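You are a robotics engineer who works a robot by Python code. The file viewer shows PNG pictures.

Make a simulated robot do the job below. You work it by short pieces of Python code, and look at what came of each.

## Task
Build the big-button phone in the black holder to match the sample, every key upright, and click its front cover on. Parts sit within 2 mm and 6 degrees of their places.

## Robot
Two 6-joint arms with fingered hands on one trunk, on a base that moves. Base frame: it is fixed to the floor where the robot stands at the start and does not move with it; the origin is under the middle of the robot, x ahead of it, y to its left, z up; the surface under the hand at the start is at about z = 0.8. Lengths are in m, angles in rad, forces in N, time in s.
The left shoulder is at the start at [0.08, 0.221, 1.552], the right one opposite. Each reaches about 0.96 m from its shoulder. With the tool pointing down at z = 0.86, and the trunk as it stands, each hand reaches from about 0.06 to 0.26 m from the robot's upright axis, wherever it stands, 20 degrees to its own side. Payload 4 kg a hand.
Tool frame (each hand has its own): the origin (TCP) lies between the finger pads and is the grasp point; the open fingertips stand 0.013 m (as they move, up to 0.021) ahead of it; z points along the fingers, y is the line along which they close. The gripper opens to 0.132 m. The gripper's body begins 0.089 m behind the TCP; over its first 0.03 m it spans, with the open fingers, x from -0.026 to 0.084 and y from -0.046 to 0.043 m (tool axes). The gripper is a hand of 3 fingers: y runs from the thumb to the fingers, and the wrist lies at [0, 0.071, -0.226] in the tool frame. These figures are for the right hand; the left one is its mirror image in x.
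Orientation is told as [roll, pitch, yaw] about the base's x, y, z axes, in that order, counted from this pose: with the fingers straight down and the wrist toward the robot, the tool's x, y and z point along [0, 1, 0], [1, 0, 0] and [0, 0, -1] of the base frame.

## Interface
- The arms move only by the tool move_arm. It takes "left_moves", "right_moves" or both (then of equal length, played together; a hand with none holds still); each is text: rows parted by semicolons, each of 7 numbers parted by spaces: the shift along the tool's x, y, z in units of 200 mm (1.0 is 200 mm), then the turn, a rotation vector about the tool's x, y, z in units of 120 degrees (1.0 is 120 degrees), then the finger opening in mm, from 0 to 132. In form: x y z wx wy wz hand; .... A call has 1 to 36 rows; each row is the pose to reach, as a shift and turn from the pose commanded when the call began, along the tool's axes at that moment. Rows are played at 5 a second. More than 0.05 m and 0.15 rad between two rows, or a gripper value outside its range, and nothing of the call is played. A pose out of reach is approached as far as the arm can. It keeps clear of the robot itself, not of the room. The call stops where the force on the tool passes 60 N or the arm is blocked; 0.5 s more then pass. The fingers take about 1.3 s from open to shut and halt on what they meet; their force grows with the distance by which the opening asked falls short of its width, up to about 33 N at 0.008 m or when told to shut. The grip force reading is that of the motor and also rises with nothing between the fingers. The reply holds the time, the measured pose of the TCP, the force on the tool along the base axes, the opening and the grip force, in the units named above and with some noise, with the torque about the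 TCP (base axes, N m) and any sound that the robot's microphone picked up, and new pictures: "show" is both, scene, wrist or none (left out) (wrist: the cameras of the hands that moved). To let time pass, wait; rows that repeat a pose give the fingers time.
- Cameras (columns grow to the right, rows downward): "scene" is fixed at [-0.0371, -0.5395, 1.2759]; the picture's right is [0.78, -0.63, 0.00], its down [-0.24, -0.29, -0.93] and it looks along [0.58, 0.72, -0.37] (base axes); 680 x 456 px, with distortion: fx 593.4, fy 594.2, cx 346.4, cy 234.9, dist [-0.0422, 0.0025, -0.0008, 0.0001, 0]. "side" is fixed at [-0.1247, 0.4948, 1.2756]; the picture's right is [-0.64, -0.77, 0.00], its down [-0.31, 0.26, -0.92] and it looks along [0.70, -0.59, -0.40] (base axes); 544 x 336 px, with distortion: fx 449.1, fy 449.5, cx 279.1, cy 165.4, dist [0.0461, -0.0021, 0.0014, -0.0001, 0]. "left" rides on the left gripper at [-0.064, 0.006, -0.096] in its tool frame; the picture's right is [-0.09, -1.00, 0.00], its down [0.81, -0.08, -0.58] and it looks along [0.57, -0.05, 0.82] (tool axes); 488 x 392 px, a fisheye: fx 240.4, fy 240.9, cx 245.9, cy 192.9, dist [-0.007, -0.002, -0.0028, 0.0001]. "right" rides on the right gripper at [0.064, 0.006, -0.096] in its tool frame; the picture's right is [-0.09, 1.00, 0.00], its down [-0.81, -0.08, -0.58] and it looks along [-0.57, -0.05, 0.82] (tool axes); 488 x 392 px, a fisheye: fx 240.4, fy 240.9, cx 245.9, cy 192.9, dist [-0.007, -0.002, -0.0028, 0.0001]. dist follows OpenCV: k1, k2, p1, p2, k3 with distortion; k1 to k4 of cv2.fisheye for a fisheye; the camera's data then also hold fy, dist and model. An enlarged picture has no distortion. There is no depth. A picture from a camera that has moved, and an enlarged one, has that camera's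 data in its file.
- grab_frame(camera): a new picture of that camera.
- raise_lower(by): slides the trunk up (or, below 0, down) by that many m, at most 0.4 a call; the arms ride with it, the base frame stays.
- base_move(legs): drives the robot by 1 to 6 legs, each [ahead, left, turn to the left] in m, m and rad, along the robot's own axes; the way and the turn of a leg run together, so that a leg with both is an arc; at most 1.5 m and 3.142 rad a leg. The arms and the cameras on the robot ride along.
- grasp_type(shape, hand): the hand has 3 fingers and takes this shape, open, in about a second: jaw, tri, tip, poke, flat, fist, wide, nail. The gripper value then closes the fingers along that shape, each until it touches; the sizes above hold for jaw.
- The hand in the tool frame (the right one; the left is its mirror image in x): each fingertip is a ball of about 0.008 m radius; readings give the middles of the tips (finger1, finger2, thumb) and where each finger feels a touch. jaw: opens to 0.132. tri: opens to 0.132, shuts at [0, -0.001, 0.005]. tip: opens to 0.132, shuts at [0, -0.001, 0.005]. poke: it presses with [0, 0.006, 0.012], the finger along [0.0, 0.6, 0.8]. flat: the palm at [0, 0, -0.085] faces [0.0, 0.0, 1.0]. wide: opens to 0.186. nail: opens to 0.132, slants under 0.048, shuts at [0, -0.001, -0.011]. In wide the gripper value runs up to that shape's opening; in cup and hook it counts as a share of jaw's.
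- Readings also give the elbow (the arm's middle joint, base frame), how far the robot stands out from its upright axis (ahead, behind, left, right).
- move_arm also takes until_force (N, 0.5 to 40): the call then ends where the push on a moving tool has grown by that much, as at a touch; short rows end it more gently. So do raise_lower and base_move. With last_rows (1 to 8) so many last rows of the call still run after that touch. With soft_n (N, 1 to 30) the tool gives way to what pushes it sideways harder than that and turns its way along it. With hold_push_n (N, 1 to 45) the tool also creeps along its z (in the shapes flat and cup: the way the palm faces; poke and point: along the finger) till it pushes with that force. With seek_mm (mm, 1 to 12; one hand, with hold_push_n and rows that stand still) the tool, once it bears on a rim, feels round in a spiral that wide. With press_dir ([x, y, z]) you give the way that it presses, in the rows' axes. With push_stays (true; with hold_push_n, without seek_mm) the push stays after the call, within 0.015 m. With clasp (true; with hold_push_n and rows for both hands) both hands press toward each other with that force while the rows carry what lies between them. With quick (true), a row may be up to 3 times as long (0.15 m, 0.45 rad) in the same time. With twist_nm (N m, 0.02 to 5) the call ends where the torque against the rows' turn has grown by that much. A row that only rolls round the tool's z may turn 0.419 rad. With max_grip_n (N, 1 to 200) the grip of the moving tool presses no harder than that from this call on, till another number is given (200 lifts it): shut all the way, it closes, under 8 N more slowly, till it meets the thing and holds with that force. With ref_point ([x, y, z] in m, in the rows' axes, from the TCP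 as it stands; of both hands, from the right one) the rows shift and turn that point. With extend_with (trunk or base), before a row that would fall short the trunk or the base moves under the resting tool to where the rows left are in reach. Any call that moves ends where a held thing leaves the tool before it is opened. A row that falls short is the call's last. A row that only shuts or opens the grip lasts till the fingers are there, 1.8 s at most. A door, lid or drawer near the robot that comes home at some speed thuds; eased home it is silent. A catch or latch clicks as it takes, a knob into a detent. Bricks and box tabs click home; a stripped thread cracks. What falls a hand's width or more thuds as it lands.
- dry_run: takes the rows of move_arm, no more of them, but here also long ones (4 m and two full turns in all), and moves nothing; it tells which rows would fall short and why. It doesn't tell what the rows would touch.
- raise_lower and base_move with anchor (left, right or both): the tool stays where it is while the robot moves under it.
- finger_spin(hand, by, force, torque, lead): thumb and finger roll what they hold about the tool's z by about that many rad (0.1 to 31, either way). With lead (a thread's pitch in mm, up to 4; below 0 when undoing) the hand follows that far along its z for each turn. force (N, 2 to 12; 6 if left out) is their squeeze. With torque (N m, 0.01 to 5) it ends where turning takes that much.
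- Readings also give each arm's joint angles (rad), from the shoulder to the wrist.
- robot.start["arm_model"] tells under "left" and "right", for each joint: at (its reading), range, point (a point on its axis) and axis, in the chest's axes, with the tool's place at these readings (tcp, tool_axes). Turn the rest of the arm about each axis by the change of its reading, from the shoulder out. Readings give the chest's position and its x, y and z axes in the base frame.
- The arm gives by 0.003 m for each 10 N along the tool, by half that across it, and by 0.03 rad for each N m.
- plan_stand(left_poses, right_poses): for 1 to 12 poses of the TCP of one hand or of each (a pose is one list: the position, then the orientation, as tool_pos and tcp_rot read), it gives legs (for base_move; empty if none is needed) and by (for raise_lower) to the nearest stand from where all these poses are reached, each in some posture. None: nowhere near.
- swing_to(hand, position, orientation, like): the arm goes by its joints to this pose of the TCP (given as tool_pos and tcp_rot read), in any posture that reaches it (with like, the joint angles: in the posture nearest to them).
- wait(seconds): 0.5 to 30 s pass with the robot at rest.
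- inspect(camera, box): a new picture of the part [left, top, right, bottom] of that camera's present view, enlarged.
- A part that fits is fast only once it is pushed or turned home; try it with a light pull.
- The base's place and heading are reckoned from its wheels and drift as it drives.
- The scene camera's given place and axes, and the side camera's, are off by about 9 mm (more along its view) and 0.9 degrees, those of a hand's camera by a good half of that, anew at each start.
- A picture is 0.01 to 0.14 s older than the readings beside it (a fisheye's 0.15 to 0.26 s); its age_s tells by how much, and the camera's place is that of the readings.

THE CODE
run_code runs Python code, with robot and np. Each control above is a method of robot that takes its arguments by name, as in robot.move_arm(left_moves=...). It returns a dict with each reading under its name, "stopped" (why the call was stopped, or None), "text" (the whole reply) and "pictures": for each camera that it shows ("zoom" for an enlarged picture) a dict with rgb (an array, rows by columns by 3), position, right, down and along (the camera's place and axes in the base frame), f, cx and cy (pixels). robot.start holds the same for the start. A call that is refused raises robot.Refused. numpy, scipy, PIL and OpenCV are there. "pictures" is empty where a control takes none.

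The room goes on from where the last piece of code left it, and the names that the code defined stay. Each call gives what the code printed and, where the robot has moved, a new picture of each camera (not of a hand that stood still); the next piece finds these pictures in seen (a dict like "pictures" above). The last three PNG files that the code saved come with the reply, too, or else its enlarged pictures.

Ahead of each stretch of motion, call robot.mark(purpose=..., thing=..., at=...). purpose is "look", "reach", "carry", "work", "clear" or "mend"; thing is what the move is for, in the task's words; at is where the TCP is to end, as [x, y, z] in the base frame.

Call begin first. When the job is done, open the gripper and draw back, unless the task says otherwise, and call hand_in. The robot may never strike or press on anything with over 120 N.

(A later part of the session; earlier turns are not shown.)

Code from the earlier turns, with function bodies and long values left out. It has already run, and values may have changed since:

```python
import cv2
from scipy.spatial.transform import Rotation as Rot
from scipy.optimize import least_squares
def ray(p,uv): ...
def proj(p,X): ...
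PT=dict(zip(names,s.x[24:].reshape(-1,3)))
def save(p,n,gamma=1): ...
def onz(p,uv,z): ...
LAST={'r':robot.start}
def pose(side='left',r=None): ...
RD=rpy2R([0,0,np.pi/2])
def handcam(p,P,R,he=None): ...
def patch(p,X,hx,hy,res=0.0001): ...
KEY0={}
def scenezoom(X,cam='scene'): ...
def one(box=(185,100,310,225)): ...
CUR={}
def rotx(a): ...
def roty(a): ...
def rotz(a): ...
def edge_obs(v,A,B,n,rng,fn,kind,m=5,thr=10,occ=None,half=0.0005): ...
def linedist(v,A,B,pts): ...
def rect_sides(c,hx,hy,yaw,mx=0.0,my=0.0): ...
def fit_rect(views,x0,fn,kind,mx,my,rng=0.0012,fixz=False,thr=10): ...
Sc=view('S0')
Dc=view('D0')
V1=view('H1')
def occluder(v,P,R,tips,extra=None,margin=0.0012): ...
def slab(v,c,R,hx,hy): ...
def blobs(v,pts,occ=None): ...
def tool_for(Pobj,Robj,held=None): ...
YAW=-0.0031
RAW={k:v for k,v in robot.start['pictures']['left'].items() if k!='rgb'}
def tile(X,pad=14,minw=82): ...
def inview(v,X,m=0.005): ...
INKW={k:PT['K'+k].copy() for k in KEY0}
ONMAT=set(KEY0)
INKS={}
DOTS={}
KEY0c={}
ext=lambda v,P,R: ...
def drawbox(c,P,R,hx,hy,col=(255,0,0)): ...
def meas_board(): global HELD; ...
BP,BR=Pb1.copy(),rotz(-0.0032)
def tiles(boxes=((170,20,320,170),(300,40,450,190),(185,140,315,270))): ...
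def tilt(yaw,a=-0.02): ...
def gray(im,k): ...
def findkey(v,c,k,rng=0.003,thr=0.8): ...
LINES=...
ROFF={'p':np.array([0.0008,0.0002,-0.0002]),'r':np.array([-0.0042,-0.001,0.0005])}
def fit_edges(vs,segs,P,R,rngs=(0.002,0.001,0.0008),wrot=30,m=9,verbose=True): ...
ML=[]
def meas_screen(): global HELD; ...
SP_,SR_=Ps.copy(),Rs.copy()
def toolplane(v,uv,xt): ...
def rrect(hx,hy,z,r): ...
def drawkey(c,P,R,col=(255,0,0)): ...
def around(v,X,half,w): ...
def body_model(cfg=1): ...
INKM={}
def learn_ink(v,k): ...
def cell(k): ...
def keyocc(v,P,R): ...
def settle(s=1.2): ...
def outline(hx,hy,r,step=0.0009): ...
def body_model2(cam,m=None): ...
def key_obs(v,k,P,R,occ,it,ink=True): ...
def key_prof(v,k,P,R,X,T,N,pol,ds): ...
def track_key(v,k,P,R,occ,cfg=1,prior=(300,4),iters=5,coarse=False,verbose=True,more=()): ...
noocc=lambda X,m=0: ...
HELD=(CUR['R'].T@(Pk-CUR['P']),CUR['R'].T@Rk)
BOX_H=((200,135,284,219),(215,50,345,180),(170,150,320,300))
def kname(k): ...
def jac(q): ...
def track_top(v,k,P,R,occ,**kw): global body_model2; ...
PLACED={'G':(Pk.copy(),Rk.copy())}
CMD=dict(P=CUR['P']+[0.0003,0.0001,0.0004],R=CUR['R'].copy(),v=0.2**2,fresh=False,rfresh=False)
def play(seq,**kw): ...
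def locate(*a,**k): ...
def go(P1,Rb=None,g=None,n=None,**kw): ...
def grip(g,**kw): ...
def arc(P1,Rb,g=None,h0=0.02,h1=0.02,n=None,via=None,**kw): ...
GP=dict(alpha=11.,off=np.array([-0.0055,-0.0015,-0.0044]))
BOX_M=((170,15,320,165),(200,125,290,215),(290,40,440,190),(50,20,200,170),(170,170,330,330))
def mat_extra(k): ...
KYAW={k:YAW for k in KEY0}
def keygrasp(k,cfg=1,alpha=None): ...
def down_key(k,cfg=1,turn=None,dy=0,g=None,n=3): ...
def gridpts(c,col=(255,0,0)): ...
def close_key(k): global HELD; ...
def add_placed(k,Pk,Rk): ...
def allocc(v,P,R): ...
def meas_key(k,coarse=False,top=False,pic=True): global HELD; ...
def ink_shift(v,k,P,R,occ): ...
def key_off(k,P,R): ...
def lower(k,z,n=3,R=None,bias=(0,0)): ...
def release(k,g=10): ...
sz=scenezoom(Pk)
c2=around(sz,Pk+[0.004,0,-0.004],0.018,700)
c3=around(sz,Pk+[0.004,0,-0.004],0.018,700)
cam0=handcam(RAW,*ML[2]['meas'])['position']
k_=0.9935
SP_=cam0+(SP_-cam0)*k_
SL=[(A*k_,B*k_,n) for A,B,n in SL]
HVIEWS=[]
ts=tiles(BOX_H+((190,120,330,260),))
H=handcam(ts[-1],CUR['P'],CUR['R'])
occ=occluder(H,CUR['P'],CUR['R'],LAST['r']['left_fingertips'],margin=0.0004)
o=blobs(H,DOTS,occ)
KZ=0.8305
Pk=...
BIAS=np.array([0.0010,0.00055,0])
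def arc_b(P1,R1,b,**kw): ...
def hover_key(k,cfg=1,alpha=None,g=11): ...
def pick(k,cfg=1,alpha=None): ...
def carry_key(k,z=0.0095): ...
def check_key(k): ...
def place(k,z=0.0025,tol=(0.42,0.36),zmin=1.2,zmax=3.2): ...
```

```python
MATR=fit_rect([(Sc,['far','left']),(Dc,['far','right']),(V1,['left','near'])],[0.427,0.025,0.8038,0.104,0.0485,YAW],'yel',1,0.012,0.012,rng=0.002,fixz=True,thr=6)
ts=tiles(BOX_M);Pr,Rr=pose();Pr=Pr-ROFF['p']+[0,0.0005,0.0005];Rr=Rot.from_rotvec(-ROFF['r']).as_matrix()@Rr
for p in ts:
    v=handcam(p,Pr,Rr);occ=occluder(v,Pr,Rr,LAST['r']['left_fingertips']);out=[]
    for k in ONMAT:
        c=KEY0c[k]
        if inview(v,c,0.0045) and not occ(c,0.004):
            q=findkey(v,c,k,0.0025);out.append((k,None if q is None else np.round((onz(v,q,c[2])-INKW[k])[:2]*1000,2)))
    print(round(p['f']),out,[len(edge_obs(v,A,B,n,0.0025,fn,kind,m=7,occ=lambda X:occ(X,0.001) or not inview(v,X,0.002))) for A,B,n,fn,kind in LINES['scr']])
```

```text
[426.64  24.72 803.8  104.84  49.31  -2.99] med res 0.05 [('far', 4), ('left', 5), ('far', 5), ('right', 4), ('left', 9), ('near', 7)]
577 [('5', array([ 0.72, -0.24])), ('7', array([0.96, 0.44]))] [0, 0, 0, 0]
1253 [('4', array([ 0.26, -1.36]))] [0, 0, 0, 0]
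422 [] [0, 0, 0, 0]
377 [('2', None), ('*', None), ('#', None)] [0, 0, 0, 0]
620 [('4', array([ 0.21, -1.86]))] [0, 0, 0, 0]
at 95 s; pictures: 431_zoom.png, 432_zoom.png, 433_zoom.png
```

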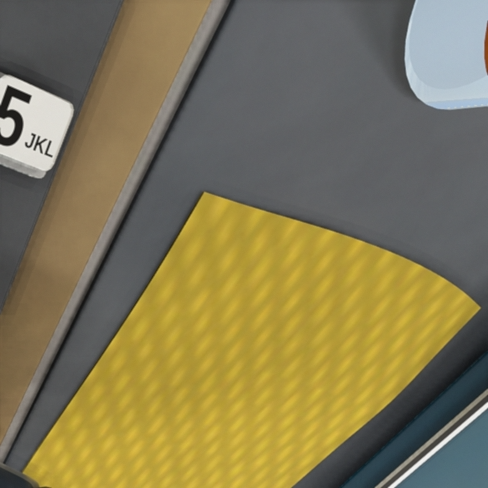

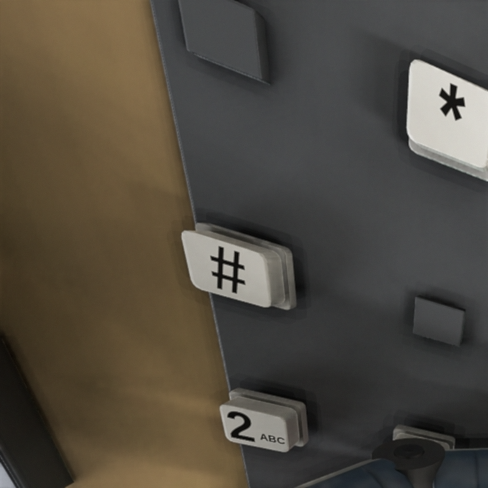

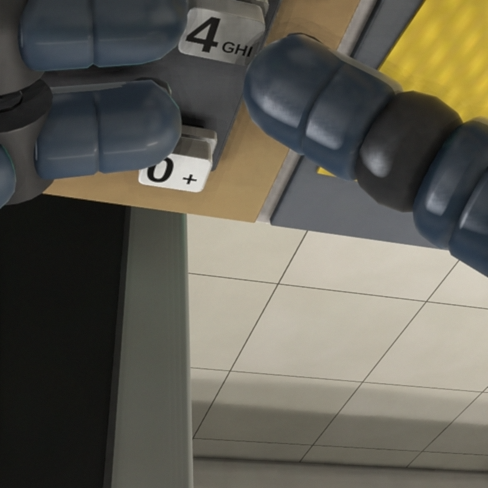

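```python
def contour_model(v,c,k,yaw=YAW):
    res=0.00005;im,A,B=patch(v,c,0.0043,0.0063,res);g=cv2.GaussianBlur(gray(im,k),(0,0),1.5)
    lo,hi=np.percentile(g,20),np.percentile(g,97);big=cv2.resize(g,None,fx=2,fy=2,interpolation=cv2.INTER_LINEAR)
    cs,_=cv2.findContours((big>(lo+hi)/2).astype(np.uint8),cv2.RETR_LIST,cv2.CHAIN_APPROX_NONE);gi,gj=np.gradient(cv2.GaussianBlur(big,(0,0),2));M=[]
    for cc in cs:
        for j,i in cc[::14,0]:
            n=np.array([gi[i,j],gj[i,j],0]);s=np.linalg.norm(n)
            if s<(hi-lo)*0.025 or min(i,j,big.shape[0]-1-i,big.shape[1]-1-j)<3: continue
            n/=s;X=np.array([0.0043-(i-.5)*res/2,0.0063-(j-.5)*res/2,0])+n*res/4
            n=rotz(-yaw)@n;M.append((rotz(-yaw)@X,np.array([-n[1],n[0],0]),n,-1,0.0006,0.7))
    return M
INKL={k:contour_model(V1,INKS['S'+k][0],k) for k in KEY0};print({k:len(m) for k,m in INKL.items()})
def norm_ink(g):
    return (g-cv2.morphologyEx(g,cv2.MORPH_OPEN,np.ones((27,27),np.uint8))).astype(np.float32)
TPLN={k:norm_ink(gray(patch(V1,INKS['S'+k][0],0.0042,0.0062)[0],k)) for k in KEY0}
def find_ink(v,c,k,occ,rng=0.0025,yaw=YAW):
    c=np.array(c,float);M=INKL[k];R=rotz(yaw)
    if rng>0.0006:
        im,A,B=patch(v,c,0.0042+rng,0.0062+rng);g=cv2.GaussianBlur(gray(im,k),(0,0),1.5)
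        m=cv2.matchTemplate(norm_ink(g),TPLN[k],cv2.TM_CCOEFF_NORMED);i,j=np.unravel_index(np.argmax(m),m.shape)
        if m[i,j]<0.55: return None
        c=c+[rng-i*1e-4,rng-j*1e-4,0]
    M=[m for m in M if not occ(c+R@m[0])]
    if len(M)<max(15,0.45*len(INKL[k])): return None
    X,T,N,pol=[np.array([m[i] for m in M]) for i in range(4)];ds=np.arange(-14,15)*0.00004
    for it in range(3):
        g=key_prof(v,k,c,R,X,T,N,pol,ds)*np.exp(-0.5*(ds[None]/0.0004)**2);j=np.clip(g.argmax(1),1,len(ds)-2);a,b,c_=[g[np.arange(len(X)),j+o] for o in(-1,0,1)]
        d=ds[j]+0.00004*np.clip(0.5*(a-c_)/np.minimum(a-2*b+c_,-1e-6),-1,1);ok=b>max(1.0,0.3*np.percentile(b,80))
        if ok.sum()<12: return None
        Nw=(N@R.T)[ok,:2];s=least_squares(lambda x:(Nw@x-d[ok])*1e4,np.zeros(2),loss='cauchy');c[:2]+=s.x
    if np.median(np.abs(s.fun))>0.9 or np.linalg.eigvalsh(Nw.T@Nw)[0]<2: return None
    return proj(v,c)[0]
LINES['mat']=[(A+(B-A)*t,A+(B-A)*(t+1/n_),n,'yel',1) for s_,n_ in[('left',3),('right',3),('far',2)] for A,B,n in[rect_sides(MATR[:3],MATR[3],MATR[4],MATR[5],0.004,0.004)[s_]] for t in np.arange(n_)/n_]
def _locate(pics,extra=None,lines=(),mat=True,update=True,wrot=400,verbose=True):
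    Pr,Rr=pose();Pr=Pr-ROFF['p'];Rr=Rot.from_rotvec(-ROFF['r']).as_matrix()@Rr
    P,R=Pr.copy(),Rr.copy();tips=LAST['r']['left_fingertips']
    for it in range(3):
        po=[];lo=[];rng=0.003 if it==0 else 0.0012
        for p in pics:
            v=handcam(p,P,R);occ=occluder(v,P,R,tips,extra(v,P,R) if extra else None)
            for L in lines:
                for A,B,n,fn,kind in LINES[L]:
                    o=edge_obs(v,A,B,n,rng,fn,kind,m=7,occ=lambda X:(X-v['position'])@v['along']<0.03 or occ(X,0.001) or not inview(v,X,0.002))
                    if o: lo.append((p,A,B,o))
            cand=[(KEY0c[k],k,KYAW[k]) for k in ONMAT] if mat else []
            for c,k,yw in cand+[(x[0],x[2],YAW) for x in INKS.values()]:
                if (c-v['position'])@v['along']>0.03 and np.linalg.norm(c-v['position'])<0.2 and inview(v,c,0.0045) and not occ(c):
                    q=find_ink(v,c,k,occ,rng,yw)
                    if q is not None: po.append((p,c,q,k))
            for n,uv in blobs(v,{n:X for n,X in DOTS.items() if (X-v['position'])@v['along']>0.03 and inview(v,X,0.004)},occ).items(): po.append((p,DOTS[n],uv,n))
        def f(x):
            Pn,Rn=P+x[:3],Rot.from_rotvec(x[3:]).as_matrix()@R;r=[]
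            vs={id(p):handcam(p,Pn,Rn) for p in pics}
            for p,A,B,o in lo: r.append(linedist(vs[id(p)],A,B,o)*0.4*min(1,900/p['f']))
            for p,X,uv,k in po: r.append((proj(vs[id(p)],X)[0]-uv)*min(1.3,1000/p['f']))
            r.append(Rot.from_matrix(Rn@Rr.T).as_rotvec()*wrot);r.append((Pn-Pr)*300);return np.concatenate(r)
        s=least_squares(f,np.zeros(6),x_scale=.001,loss='soft_l1',f_scale=0.7);P,R=P+s.x[:3],Rot.from_rotvec(s.x[3:]).as_matrix()@R
    sd=np.sqrt(np.diag(np.linalg.inv(s.jac.T@s.jac)))[:3]*0.4*1000;dr=Rot.from_matrix(R@Rr.T).as_rotvec()
    INFO.update(txt='%s e%d res %s sd %s drot %s'%(','.join(sorted(set(x[3].replace('dome','d') for x in po))),sum(len(l[3]) for l in lo),np.round(np.percentile(np.abs(s.fun[:-6]),[50,90]),2),np.round(sd,2),np.round(dr*1000)),po=po,lo=lo)
    assert len(po)+len(lo)>=4 and np.linalg.norm(P-Pr)<0.004 and np.abs(dr).max()<0.006 and sd.max()<0.2,'locate unreliable '+INFO['txt']
    if update: CUR.update(P=P,R=R)
    return P,R
INFO={}
def locate(*a,**k):
    P,R=_locate(*a,**k);e=P-CMD['P'];er=Rot.from_matrix(R@CMD['R'].T).as_rotvec()
    if CMD['fresh']:
        K=CMD['v']/(CMD['v']+0.35**2);CMD.update(P=CMD['P']+K*e,v=CMD['v']*(1-K),fresh=False)
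    if CMD['rfresh']: CMD.update(R=Rot.from_rotvec(0.25*er).as_matrix()@CMD['R'],rfresh=False)
    print('  t %.1f loc e'%LAST['r']['t'],np.round(e*1000,2),np.round(er*1000),INFO['txt']);return P,R
BOX_M=((200,125,290,215),(215,20,335,140),(100,30,220,150),(300,70,420,190),(20,80,140,200),(170,195,300,325))
CMD.update(v=4.,fresh=True)
ts=tiles(BOX_M);locate(ts,lines=('scr','mat'));print(CUR['R'].T@(KEY0c['4']-CUR['P'])*1000)
v=handcam(ts[0],CUR['P'],CUR['R']);occ=occluder(v,CUR['P'],CUR['R'],LAST['r']['left_fingertips'],margin=0.0004)
Pk,Rk=track_key(v,'4',KEY0c['4'].copy(),rotz(YAW),occ);print(KEY0c['4'])
cc=around(v,Pk-[0,0,0.004],0.013,400);drawkey(cc,KEY0c['4'],rotz(YAW));save(cc,'a.png')
```

```text
{'6': 116, 'R': 48, '0': 113, '2': 111, '9': 100, '4': 145, '#': 112, 'G': 48, '7': 69, '1': 75, '*': 43, '5': 136, 'Y': 47, '8': 130, '3': 122}
  t 95.1 loc e [ 0.68 -0.26 -0.43] [-1.  3.  3.] #,0,2,4,5,7 e15 res [0.41 1.01] sd [0.03 0.03 0.06] drot [-2. -2.  1.]
[-4.6536 -1.1009 -5.9919]
key 4 [364.93 -12.9  815.98] deg [ 1.3 -0.8 -0.7] n [271] res [0.19 1.09]
[ 0.3649 -0.0124  0.8158]
at 95 s; pictures: a.png
```

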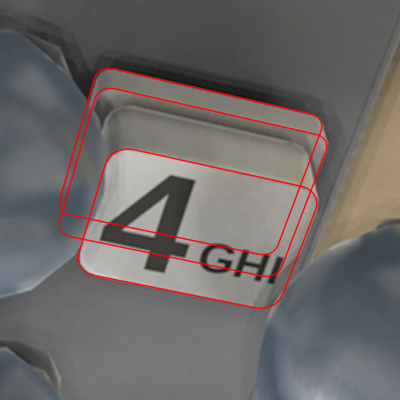

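```python
INKM.update(INKL)
track_key(v,'4',KEY0c['4'].copy(),rotz(YAW),occ)
def hover_key(k,cfg=1,alpha=None,g=11):
    Pg,Rg=keygrasp(k,cfg,alpha);robot.mark(purpose='reach',thing=kname(k),at=[float(a) for a in Pg])
    arc_b(Pg+[0,0,0.008],Rg,-BIAS,g=g,h0=0.022,h1=0.02);settle()
    ts=tiles(BOX_M);locate(ts,lines=('scr','mat'));c=[x for x in INFO['po'] if x[3]==k]
    assert c,'key not seen';d=onz(handcam(c[0][0],CUR['P'],CUR['R']),c[0][2],KEY0c[k][2])-KEY0c[k];assert np.abs(d).max()<0.0005
def down_key(k,cfg=1,turn=None,dy=0,g=None,n=3):
    Rg=CMD['R'] if turn is None else turn
    Pg=KEY0c[k]-Rg@(GP['off']*[cfg,1,1]+[0,dy,0])
    robot.mark(purpose='reach',thing=kname(k),at=[float(a) for a in Pg]);go(Pg,Rg,g,n=n);settle()
    locate(tiles(BOX_M),lines=('scr','mat'));t=CUR['R'].T@(KEY0c[k]-CUR['P']);print('  key in tool',np.round(t*1000,2));return t
def track_top(v,k,P,R,occ,**kw):
    uv=find_ink(v,P,k,occ,0.002);assert uv is not None,'print not found';return onz(v,uv,P[2]),R
def checked_close(k,cfg=1):
    close_key(k);t=LAST['r'].get('left_touch');assert t and t[0 if cfg>0 else 1] and t[2],'no pinch'
    assert abs(HELD[0][1]+0.0015)<0.0012
    ang=Rot.from_matrix(CUR['R']@HELD[1]@rotz(-KYAW[k])).magnitude();assert ang<0.25,'key turned'
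def pick(k,cfg=1,alpha=None):
    print('PICK',k);hover_key(k,cfg,alpha)
    for i in range(3):
        t=down_key(k,cfg,n=3 if i==0 else 1);e=(t-GP['off']*[cfg,1,1])*1000
        if -0.8<e[2]<0.5 and abs(e[0])<1.3 and abs(e[1])<1.1: break
    else: raise RuntimeError('no good grasp pose')
    checked_close(k,cfg)
checked_close('4');place('4')
```

```text
key 4 [364.97 -12.54 815.9 ] deg [ 0.4  0.3 -0.2] n [246] res [0.2  0.44]
  tips [[-0.0116, 0.0115, -0.009], [0.0124, 0.0057, -0.0109], [0.0001, -0.011, -0.0116]] touch [[-0.0065, 0.0055, -0.0031], None, [-0.0041, -0.0071, -0.0025]] F [0.26, -0.44, 2.03] 3.1 0.0012
key 4 [364.86 -12.   815.48] deg [ 0.7  0.2 -2.2] n [169] res [0.19 0.47]
  held [-4.66 -0.66 -5.66]
  t 101.8 loc e [-1.07 -1.63 -1.27] [-6.  0. -1.] d21,d22,d31,d32,d41,d42 e14 res [0.12 0.3 ] sd [0.05 0.05 0.11] drot [ 0. -0. -1.]
key 4 [380.57 177.04 838.44] deg [-0.5 -3.9  0.4] n [126] res [0.18 0.32]
  held [-4.68 -0.45 -5.4 ] top off [-1.09 -1.42  7.94] foot off [-0.53 -1.48  7.96] deg [-0.5 -3.9  0.4]
  turning by [-0.5 -3.9  0.4]
  cmd [ 0.49  1.15 -5.4 ]
  t 103.9 loc e [-0.25  0.48 -0.32] [-1.  4.  0.] d31,d32,d41,d42 e12 res [0.11 0.2 ] sd [0.06 0.07 0.14] drot [ 0. -0. -0.]
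  shift in hand [-0.   -0.01]
  held [-4.68 -0.45 -5.4 ] top off [-0.23  0.49  2.16] foot off [-0.26  0.48  2.16] deg [-0.1  0.2  0. ]
  OFF [-0.25  0.48  2.16] F [-0.15, 0.07, 0.03]
  cmd [ 0.11 -0.21  0.16]
  t 105.7 loc e [-0.06  0.52  0.49] [-1.  3.  0.] d31,d32,d41,d42 e12 res [0.11 0.2 ] sd [0.06 0.08 0.14] drot [ 0. -0. -0.]
  shift in hand [-0.   -0.01]
  held [-4.68 -0.45 -5.4 ] top off [-0.04  0.53  2.99] foot off [-0.07  0.52  2.99] deg [-0.1  0.2  0. ]
  OFF [-0.06  0.53  2.99] F [-0.12, 0.01, 0.25]
  cmd [ 0.02 -0.16 -0.15]
  t 107.4 loc e [ 0.2  -0.15 -0.07] [-1.  3.  0.] d31,d32,d41,d42 e12 res [0.12 0.21] sd [0.06 0.07 0.14] drot [ 0. -0. -0.]
  shift in hand [ 0.   -0.01]
  held [-4.68 -0.45 -5.4 ] top off [ 0.22 -0.14  2.43] foot off [ 0.19 -0.15  2.43] deg [-0.1  0.2  0. ]
  OFF [ 0.2  -0.15  2.43] F [0.05, 0.17, -0.06]
  t 109.0 loc e [ 0.15 -0.11 -0.05] [-1.  3.  0.] d31,d32,d41,d42 e12 res [0.1 0.2] sd [0.06 0.07 0.14] drot [ 0. -0. -0.]
  placed 4 off [-0.1   0.07  0.  ]
at 109 s; pictures: scene, left, side, a.png, k2.png
```

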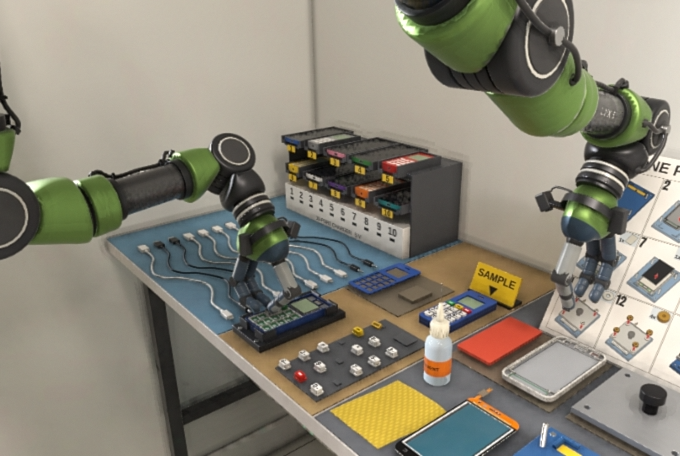

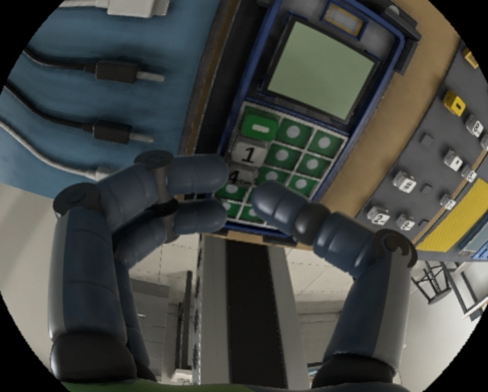

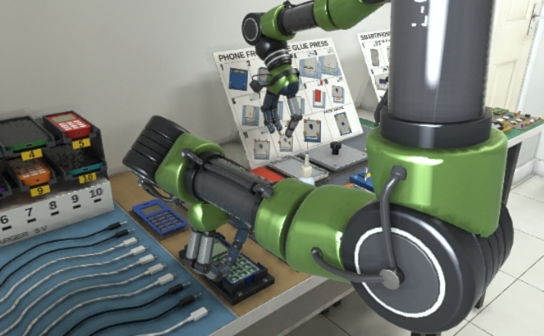

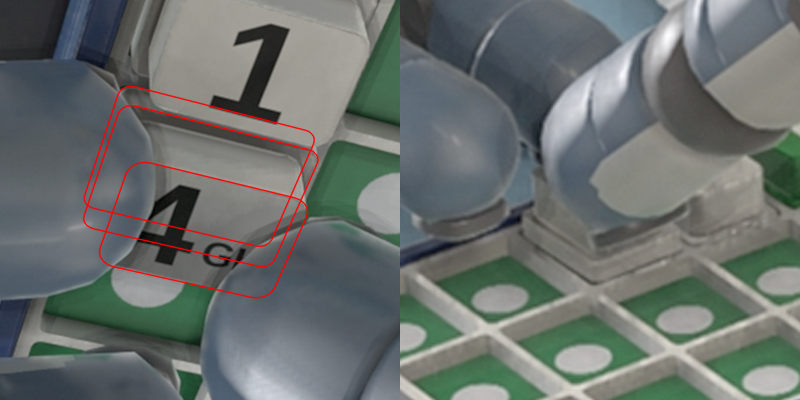

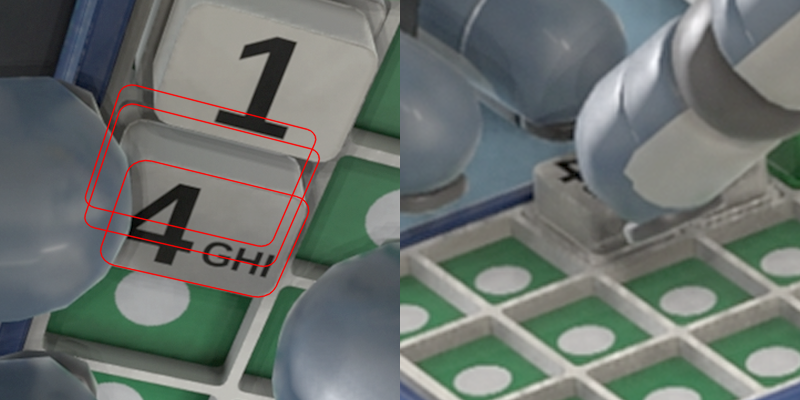

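```python
BIAS=np.array([0.0005,0.0001,0])
def holder_tiles():
    c=[SP_+SR_@np.array([a*0.015,b*0.019,0]) for a in(1,-1) for b in(1,-1)]
    return [one(BOX_H[0]),tile(c,pad=8),one((200,95,320,215)),one((170,160,310,300))]
_tiles=tiles
def tiles(boxes): return holder_tiles() if boxes is BOX_H else [one(b) for b in boxes]
def add_placed(k,Pk,Rk):
    PLACED[k]=(Pk.copy(),Rk.copy());DOTS.pop(cell(k)[1],None)
    if np.abs(Pk-cell(k)[0]).max()<0.00062: INKS['P'+k]=(Pk.copy(),None,k)
add_placed('4',*PLACED['4'])
pick('7');place('7')
pick('*');place('*')
```

```text
PICK 7
  t 113.4 loc e [0.66 0.05 1.38] [ 0. -2.  3.] #,*,0,3,5,7 e23 res [0.32 0.65] sd [0.02 0.03 0.06] drot [-4. -0. -1.]
  t 115.4 loc e [-0.4  -0.46  0.68] [ 0. -3.  3.] #,*,0,5,7 e21 res [0.18 0.54] sd [0.03 0.03 0.07] drot [-4. -1. -1.]
  key in tool [-5.99 -0.79 -4.63]
  t 117.0 loc e [-0.32  0.06  0.09] [ 0. -3.  3.] #,*,0,5,7 e20 res [0.21 0.59] sd [0.04 0.03 0.07] drot [-4. -1. -1.]
  key in tool [-5.81 -1.33 -5.18]
  tips [[-0.0107, 0.0117, -0.0102], [0.0124, 0.0061, -0.0112], [0.0006, -0.0098, -0.0119]] touch [[-0.0074, 0.0059, -0.0017], None, [-0.0049, -0.0068, -0.0022]] F [0.22, -0.17, 0.41] 3.6 0.0008
key 7 [398.59 -11.87 816.2 ] deg [-1.6  0.6  3. ] n [128] res [0.28 0.87]
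  held [-6.18 -0.78 -5.57]
  t 123.0 loc e [-0.51 -1.11 -0.59] [0. 2. 4.] 4,d11,d12,d21,d22,d31,d41,d42 e28 res [0.06 0.3 ] sd [0.03 0.03 0.06] drot [ 1. -0. -1.]
key 7 [367.95 177.41 839.08] deg [ 0.1 -3.3  0.3] n [131] res [0.29 0.86]
  held [-5.97 -0.74 -5.27] top off [-0.7  -1.09  8.58] foot off [-0.24 -1.07  8.59] deg [ 0.1 -3.3  0.3]
  turning by [ 0.1 -3.3  0.3]
  cmd [ 0.28  0.83 -5.88]
  t 125.0 loc e [ 0.16 -0.48 -0.01] [-3. -3. -2.] 4,d11,d12,d21,d31,d41,d42 e27 res [0.12 0.38] sd [0.03 0.03 0.06] drot [ 1. -1. -3.]
  shift in hand [0.01 0.01]
  held [-5.97 -0.74 -5.27] top off [ 0.15 -0.48  2.51] foot off [ 0.17 -0.5   2.51] deg [-0.2 -0.2 -0.1]
  OFF [ 0.16 -0.5   2.51] F [0.02, -0.2, 0.04]
  cmd [-0.07  0.23 -0.01]
  t 126.5 loc e [ 0.31  0.23 -0.56] [-2. -3. -2.] 4,d11,d12,d21,d31,d41,d42 e27 res [0.13 0.34] sd [0.03 0.03 0.07] drot [ 1. -1. -3.]
  shift in hand [0.01 0.01]
  held [-5.97 -0.74 -5.27] top off [0.29 0.24 1.94] foot off [0.31 0.22 1.94] deg [-0.2 -0.2 -0.1]
  OFF [0.31 0.23 1.94] F [0.13, -0.05, 0.13]
  t 128.1 loc e [ 0.16  0.2  -0.26] [-2. -2. -1.] 4,d12,d21,d31,d41,d42 e27 res [0.17 0.45] sd [0.03 0.04 0.08] drot [ 2. -1. -2.]
  placed 7 off [ 0.16 -0.09  0.  ]
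PICK *
  t 132.3 loc e [-0.07  1.28  0.64] [-1.  3. -1.] *,0,3,5,8,R,Y,d31,d32,d41,d42 e27 res [0.22 0.41] sd [0.02 0.02 0.04] drot [ 1. -1.  2.]
  t 134.8 loc e [-0.61 -0.05  0.56] [-1.  2. -0.] *,0,3,8,R,Y,d42 e21 res [0.25 0.44] sd [0.03 0.02 0.04] drot [ 0. -2.  2.]
  key in tool [-6.1  -1.23 -4.75]
  t 136.2 loc e [-0.61 -0.05  0.56] [-1.  2. -0.] *,0,3,8,R,Y,d42 e21 res [0.26 0.45] sd [0.03 0.02 0.04] drot [ 0. -1.  2.]
  key in tool [-6.1  -1.23 -4.75]
  t 137.9 loc e [ 0.28 -0.14 -0.04] [-1.  2. -0.] *,0,3,8,R,Y,d42 e21 res [0.27 0.46] sd [0.03 0.02 0.04] drot [ 0. -2.  2.]
  key in tool [-5.24 -1.02 -5.36]
  tips [[-0.0117, 0.0106, -0.0106], [0.0111, 0.0068, -0.0119], [-0.0005, -0.0105, -0.0116]] touch [[-0.0066, 0.0062, -0.0023], None, [-0.0052, -0.007, -0.0025]] F [0.21, 0.24, 1.07] 3.3 0.001
key * [431.75  24.52 815.55] deg [ 0.1 -0.   2.2] n [108] res [0.16 0.44]
  held [-5.04 -1.24 -5.08]
  t 143.7 loc e [ 0.58  0.56 -1.61] [ 2.  2. -1.] 4,7,d01,d02,d11,d12,d21,d31,d41,d42 e20 res [0.15 0.4 ] sd [0.03 0.03 0.07] drot [ 1. -2. -2.]
key * [356.38 179.15 838.54] deg [ 0.5 -2.3  0.2] n [109] res [0.1  0.32]
  held [-5.18 -1.2  -5.24] top off [0.72 0.61 8.04] foot off [1.04 0.68 8.05] deg [ 0.5 -2.3  0.2]
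  cmd [-0.78 -0.5  -6.01]
  t 145.7 loc e [ 0.22  0.04 -0.55] [ 1.  2. -2.] 4,7,d02,d11,d21,d31,d41,d42 e18 res [0.18 0.41] sd [0.03 0.03 0.08] drot [ 2. -0.  1.]
  shift in hand [0. 0.]
  held [-5.18 -1.2  -5.24] top off [-0.   -0.01  1.95] foot off [0.32 0.05 1.95] deg [ 0.4 -2.3  0.1]
  OFF [0.22 0.03 1.95] F [0.11, -0.4, -0.24]
  t 147.5 loc e [ 0.13  0.02 -0.33] [ 1.  2. -2.] 4,7,d02,d11,d21,d31,d41,d42 e18 res [0.18 0.43] sd [0.03 0.03 0.08] drot [ 2. -0.  1.]
  placed * off [ 0.17 -0.21  0.  ]
at 148 s; pictures: scene, left, side, k3.png, a.png, k4.png
```

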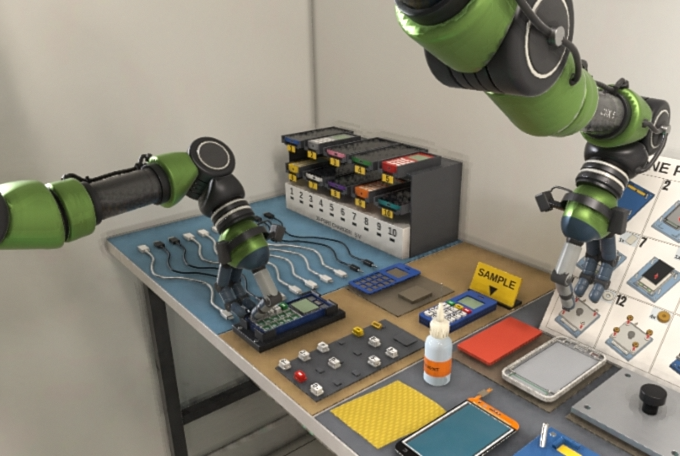

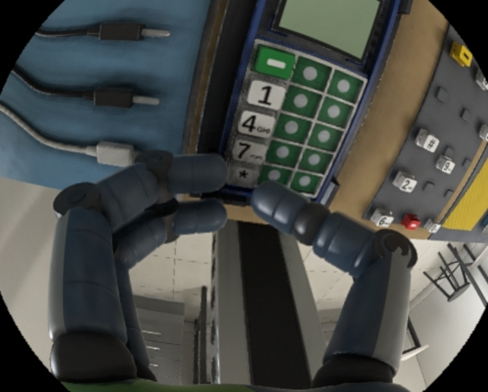

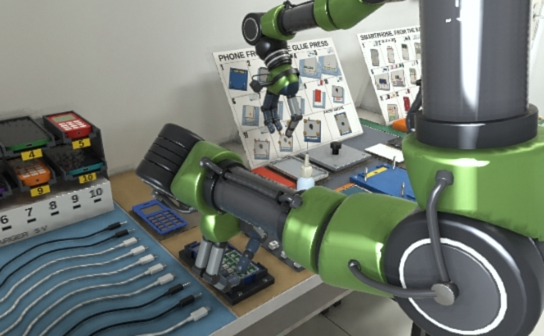

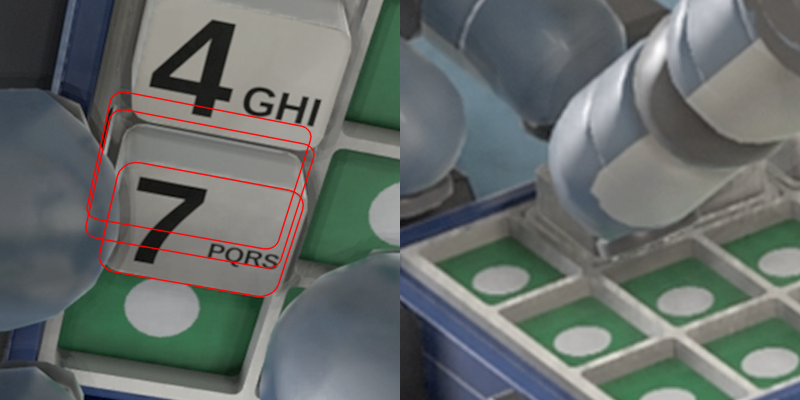

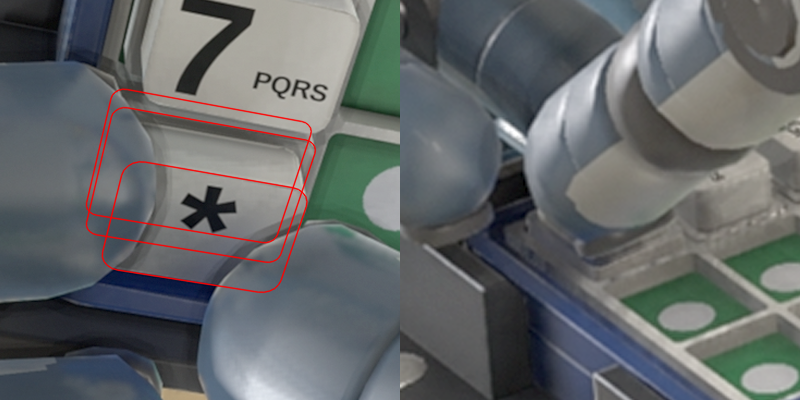

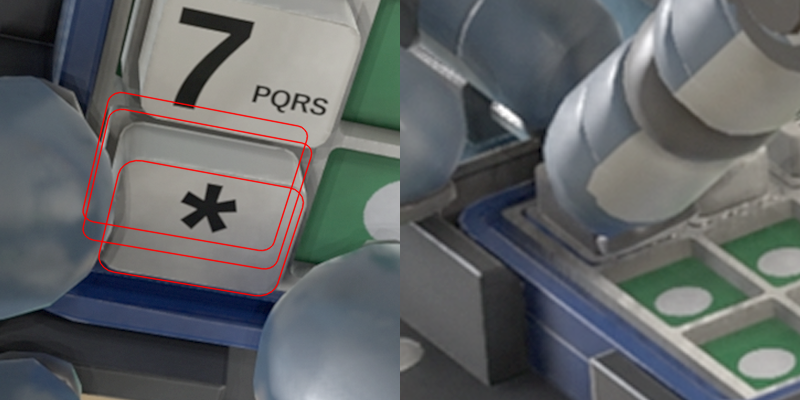

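```python
GP.update(alpha=9.,pitch=np.radians(2.5))
def keygrasp(k,cfg=1,alpha=None):
    R=rotz(KYAW[k])@roty(cfg*GP['pitch'])@rotz(cfg*np.radians(alpha or GP['alpha']))@rotx(GP['tilt'])@RD
    return KEY0c[k]-R@(GP['off']*[cfg,1,1]),R
BOT=PT['needle'];print('bottle axis',BOT)
d=np.linalg.norm((BOT-Sc['position'])[:2]);print('radius',78/Sc['f']*((np.r_[BOT[:2],0.83]-Sc['position'])@Sc['along']))
for vpx in(575,510,460,365):
    o,dd=ray(Sc,(1280,vpx));t=d/np.linalg.norm(dd[:2]);print(vpx,(o+dd*t)[2])
def clearance(P,R):
    best=1
    for a,b,r_,w in[((0,-0.015,-0.012),(0,-0.058,-0.049),0.0095,0.002),((0,-0.058,-0.049),(0,-0.022,-0.100),0.011,0.002),((-0.0115,-0.058,-0.049),(0.0115,-0.058,-0.049),0.0105,0)]:
        for s in np.linspace(0,1,15):
            X=P+R@(np.array(a)*(1-s)+np.array(b)*s);rb=0.0185 if X[2]<0.875 else 0.013 if X[2]<0.905 else 0.005
            best=min(best,np.linalg.norm((X-BOT)[:2])-rb-r_-w+(0.007 if w==0 else 0))
    return best*1000
for k,cfg,al in[('3',1,9),('3',-1,9),('3',-1,20),('3',-1,25),('3',-1,28),('5',1,9),('8',1,9)]: print(k,cfg,al,round(clearance(*keygrasp(k,cfg,al)),1))
```

```text
bottle axis [ 0.4765 -0.0891  0.9464]
radius 0.017936167001305955
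575 0.8653148907121728
510 0.8821539121797686
460 0.8949269788789038
365 0.9187752439561416
3 1 9 -8.0
3 -1 9 -3.4
3 -1 20 3.8
3 -1 25 7.4
3 -1 28 9.8
5 1 9 14.4
8 1 9 28.8
at 148 s; pictures: none, as the robot has not moved
```

```python
def pick(k,cfg=1,alpha=None,close=True):
    print('PICK',k);hover_key(k,cfg,alpha)
    for i in range(3):
        t=down_key(k,cfg,n=3 if i==0 else 1);e=(t-GP['off']*[cfg,1,1])*1000
        if -0.8<e[2]<0.7 and abs(e[0])<1.3 and abs(e[1])<1.1: break
    else: raise RuntimeError('no good grasp pose')
    if close: checked_close(k,cfg)
pick('3',-1,24,close=False)
v=handcam(one((200,150,284,234)),CUR['P'],CUR['R']);cc=around(v,KEY0c['3']-[0,0,0.002],0.016,500);drawkey(cc,KEY0c['3'],rotz(YAW))
sz=scenezoom(KEY0c['3']+[0,-0.02,0.025]);save(cc,'a.png');save(sz,'b.png',.8)
```

```text
PICK 3
  t 152.3 loc e [ 1.26 -0.89  1.94] [-7. -3.  2.] #,3,5 e40 res [0.32 0.43] sd [0.05 0.04 0.09] drot [-2. -2.  2.]
  t 154.5 loc e [ 0.75 -0.3   0.16] [-5. -2.  1.] #,3,5 e38 res [0.3  0.48] sd [0.04 0.04 0.08] drot [-2. -2.  2.]
  key in tool [ 6.3  -1.23 -5.19]
at 154 s; pictures: scene, left, side, a.png, b.png
```

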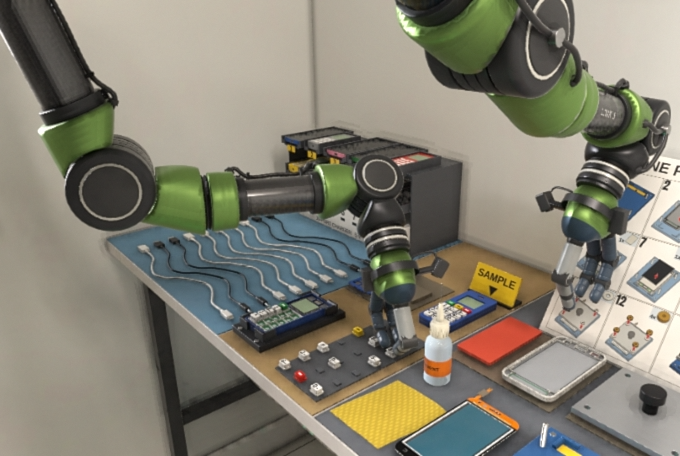

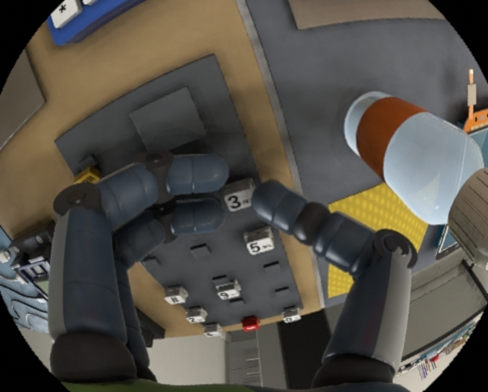

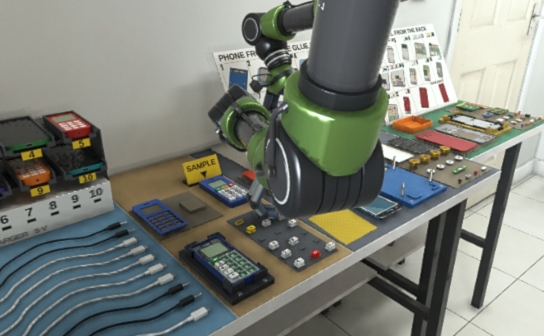

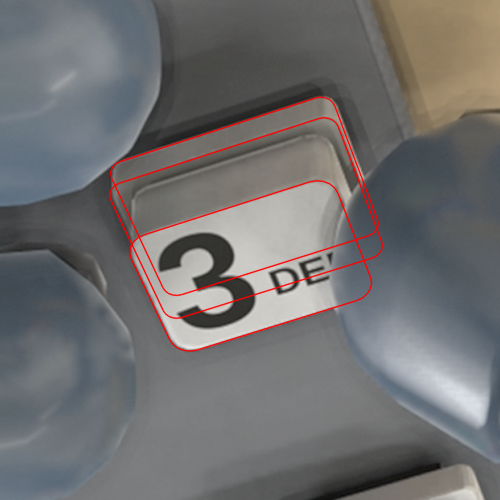

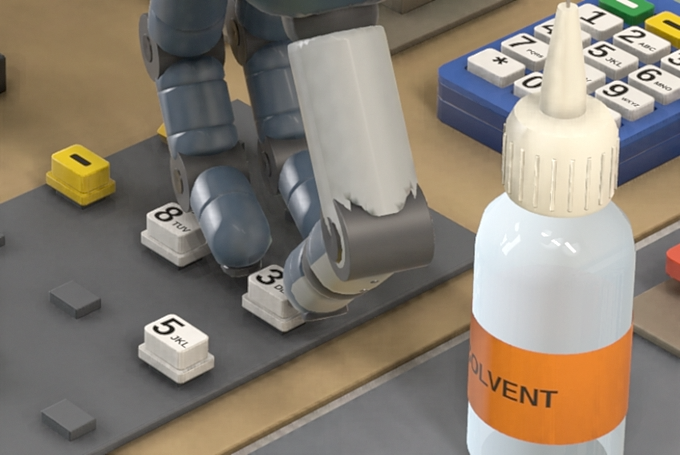

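```python
k='3';BOX_K2=(200,150,284,234)
grip(2,max_grip_n=3);settle(0.6);r=LAST['r'];print('  tips',r['left_fingertips'],'touch',r.get('left_touch'),'F',r['left_mean force'],r['left_gripper_force'],r['left_grip_width'])
def two_view(k,P,R,coarse=True,use_scene=True):
    tips=LAST['r']['left_fingertips'];v=handcam(one(BOX_K2),CUR['P'],CUR['R']);sz=scenezoom(P);sz=dict(sz);sz['position']=sz['position']+SOFF
    occ=occluder(v,CUR['P'],CUR['R'],tips,margin=0.0004);oc2=occluder(sz,CUR['P'],CUR['R'],tips,margin=0.0012)
    Pk,Rk=track_key(v,k,P,R,occ,coarse=coarse,iters=6)
    if use_scene: Pk,Rk=track_key(v,k,Pk,Rk,occ,iters=6,more=[(sz,oc2)])
    cc=around(v,Pk-[0,0,0.003],0.013,480);drawkey(cc,Pk,Rk);c2=around(sz,Pk-[0,0,0.003],0.015,480);drawkey(c2,Pk,Rk);save(np.hstack([cc['rgb'],c2['rgb']]),'a.png');return Pk,Rk
SOFF=np.zeros(3)
Pk,Rk=two_view('3',KEY0c['3'].copy(),rotz(YAW-0.05))
```

```text
tips [[-0.0124, 0.006, -0.0124], [0.0121, 0.0121, -0.0103], [0.0004, -0.0095, -0.0113]] touch [None, [0.0075, 0.0068, -0.0016], [0.0041, -0.0074, -0.0008]] F [-0.64, -0.37, 0.74] 2.9 0.0
key 3 [465.95 -12.48 815.65] deg [-0.3  1.6 -4.1] n [100] res [0.18 0.36]
key 3 [466.02 -12.49 815.75] deg [-0.4  1.8 -4.1] n [100, 115] res [0.14 0.34]
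at 156 s; pictures: scene, left, side, a.png
```

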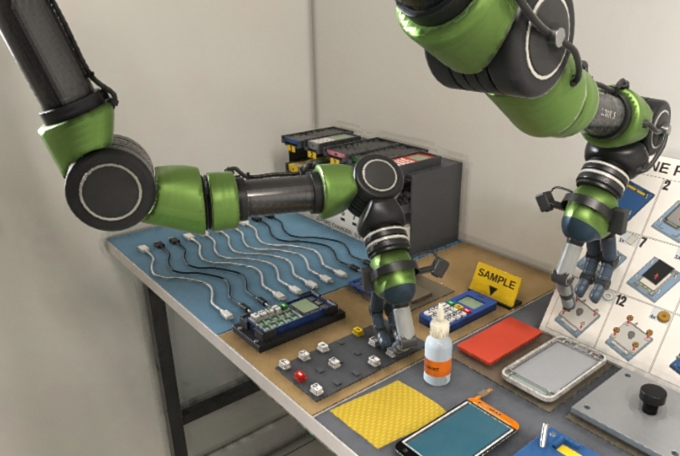

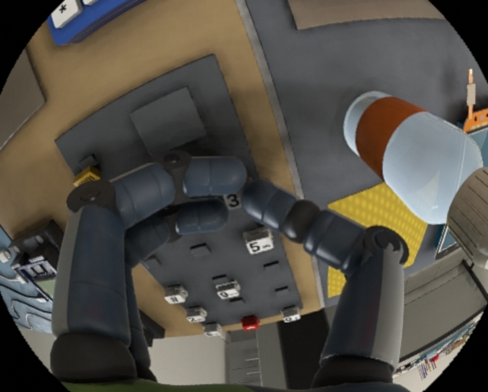

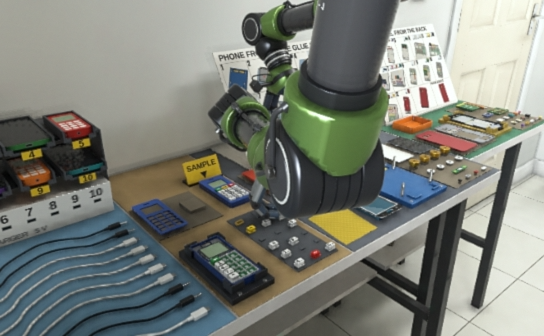

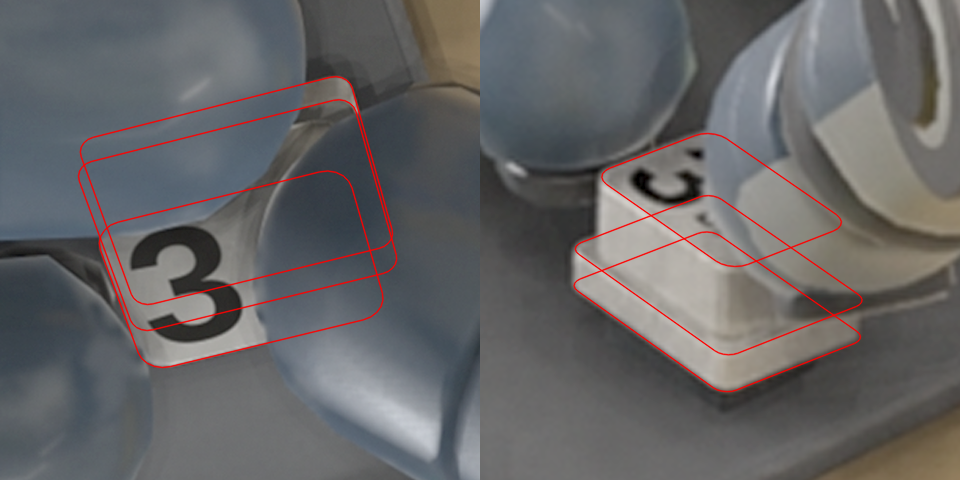

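```python
HELD=(CUR['R'].T@(Pk-CUR['P']),CUR['R'].T@Rk)
sz=scenezoom(SP_);lo=[(A,B,edge_obs(sz,A,B,n,0.0012,fn,kind,m=9)) for A,B,n,fn,kind in LINES['scr']]
def f(x):
    q=dict(sz);q['position']=sz['position']+x[0]*sz['right']+x[1]*sz['down'];return np.concatenate([linedist(q,A,B,o) for A,B,o in lo if o])
s=least_squares(f,[0,0],x_scale=.001,loss='cauchy');SOFF=s.x[0]*sz['right']+s.x[1]*sz['down'];print('scene offset at holder',s.x*1000,np.abs(s.fun).mean())
ONMAT.discard('3');Pt,Rt=tool_for(cell('3')[0]+[0,0,0.0095],rotz(0.05)@BR)
robot.mark(purpose='carry',thing=kname('3'),at=[float(a) for a in Pt]);arc_b(Pt,Rt,BIAS,h0=0.028,h1=0.018);settle()
locate(holder_tiles(),allocc,lines=('scr',))
Pk,Rk=two_view('3',CUR['P']+CUR['R']@HELD[0],CUR['R']@HELD[1]);HELD=(CUR['R'].T@(Pk-CUR['P']),CUR['R'].T@Rk);print(HELD[0]*1000,key_off('3',CUR['P'],CUR['R'])*1000)
```

```text
scene offset at holder [ 0.1258 -0.1665] 0.07733872575291328
  t 160.2 loc e [-0.99 -0.11 -0.94] [ 2. -0. -2.] *,d01,d02 e30 res [0.06 0.16] sd [0.04 0.03 0.07] drot [ 0. -0.  0.]
key 3 [393.82 144.67 838.84] deg [-0.9  2.   1.9] n [89] res [0.15 0.3 ]
key 3 [393.94 144.64 839.04] deg [-1.2  2.   1.9] n [89, 81] res [0.09 0.25]
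[ 5.3278 -0.2437 -5.0656] [-0.805   0.1003  8.5417]
at 160 s; pictures: scene, left, side, a.png
```

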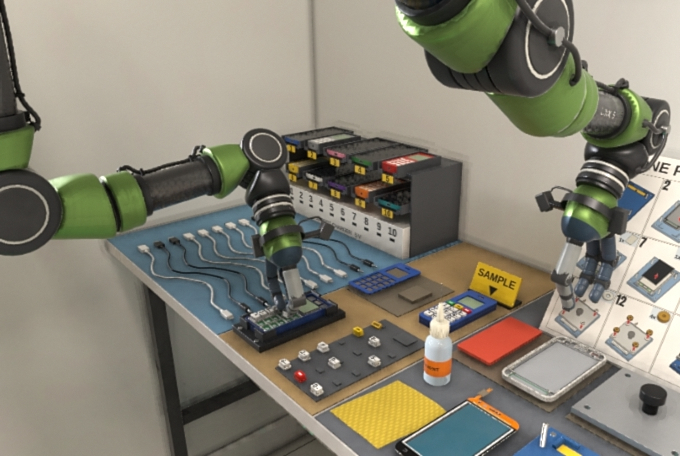

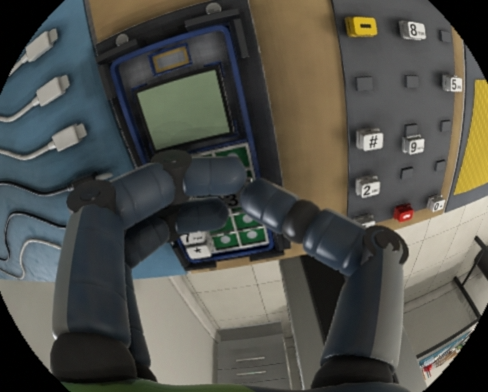

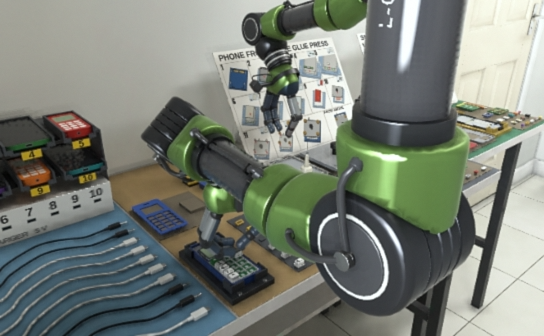

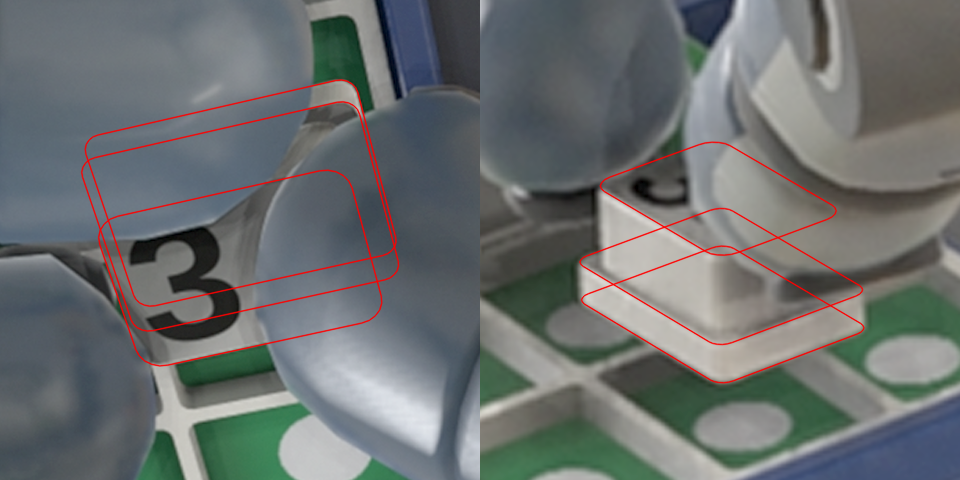

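```python
def finish(k,R=None,z=0.0025,tol=(0.45,0.40),zmin=1.2,zmax=3.3):
    for i in range(6):
        o=lower(k,z,n=3 if i==0 else 1,R=R if i==0 else None)*1000
        if abs(o[0])<tol[0] and abs(o[1])<tol[1] and zmin<o[2]<zmax: break
    else: raise RuntimeError('not aligned')
    Pk,Rk=release(k);assert np.abs(Pk-cell(k)[0]).max()<0.00062,'check seat'
def place(k,**kw):
    Pk,Rk,foot=carry_key(k);R=None;dev=np.degrees(Rot.from_matrix(Rk@BR.T).as_rotvec())
    assert np.abs(dev).max()<14
    if abs(dev[2])>1.3 or np.abs(dev[:2]).max()>2.5: R=BR@HELD[1].T;print('  turning by',np.round(dev,1))
    finish(k,R,**kw)
def holder_tiles():
    c=[SP_+SR_@np.array([a*0.015,b*0.019,0]) for a in(1,-1) for b in(1,-1)]
    return [one(KBOX[0]),tile(c,pad=8),one((200,95,320,215)),one((170,160,310,300))]
KBOX=[BOX_K2]
finish('3',BR@HELD[1].T)
KBOX=[BOX_H[0]]
```

```text
cmd [ 0.45 -0.34 -6.14]
  t 162.3 loc e [ 0.14  0.57 -0.43] [-0.  3.  0.] *,7,d01,d02 e27 res [0.13 0.31] sd [0.04 0.03 0.07] drot [-0.  0.  2.]
  shift in hand [-0.01 -0.01]
  held [ 5.33 -0.24 -5.07] top off [0.16 0.56 2.09] foot off [0.13 0.56 2.09] deg [-0.   0.2  0. ]
  OFF [0.14 0.56 2.09] F [0.23, -0.29, 0.01]
  cmd [-0.06 -0.24  0.17]
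  t 163.7 loc e [-0.38  0.49 -0.01] [-0.  2.  0.] *,7,d01,d02 e28 res [0.13 0.28] sd [0.04 0.03 0.07] drot [-0.  0.  2.]
  shift in hand [ 0.01 -0.  ]
  held [ 5.33 -0.24 -5.07] top off [-0.36  0.49  2.49] foot off [-0.39  0.49  2.49] deg [-0.   0.2  0. ]
  OFF [-0.38  0.49  2.49] F [-0.17, -0.1, -0.32]
  cmd [ 0.11 -0.15  0.  ]
  t 165.2 loc e [-0.38  0.49 -0.01] [-0.  2.  0.] *,7,d01,d02 e28 res [0.13 0.29] sd [0.04 0.03 0.07] drot [-0.  0.  2.]
  shift in hand [ 0.01 -0.  ]
  held [ 5.33 -0.24 -5.07] top off [-0.36  0.49  2.49] foot off [-0.38  0.49  2.49] deg [-0.   0.2  0. ]
  OFF [-0.38  0.49  2.49] F [0.17, -0.03, 0.11]
  cmd [ 0.09 -0.11  0.  ]
  t 166.8 loc e [-0.11 -0.22 -0.59] [-0.  2.  0.] *,7,d01,d02 e27 res [0.14 0.29] sd [0.04 0.03 0.07] drot [-0.  0.  2.]
  shift in hand [ 0.01 -0.  ]
  held [ 5.33 -0.24 -5.07] top off [-0.1  -0.22  1.91] foot off [-0.12 -0.22  1.91] deg [-0.   0.2  0. ]
  OFF [-0.11 -0.22  1.91] F [-0.13, -0.02, -0.29]
  t 168.4 loc e [-0.08 -0.11 -0.61] [ 1.  2. -1.] *,7,d01,d02,d12 e27 res [0.11 0.26] sd [0.04 0.03 0.07] drot [ 0. -0.  1.]
  placed 3 off [-0.24 -0.31  0.  ]
at 168 s; pictures: scene, left, side, a.png, k5.png
```

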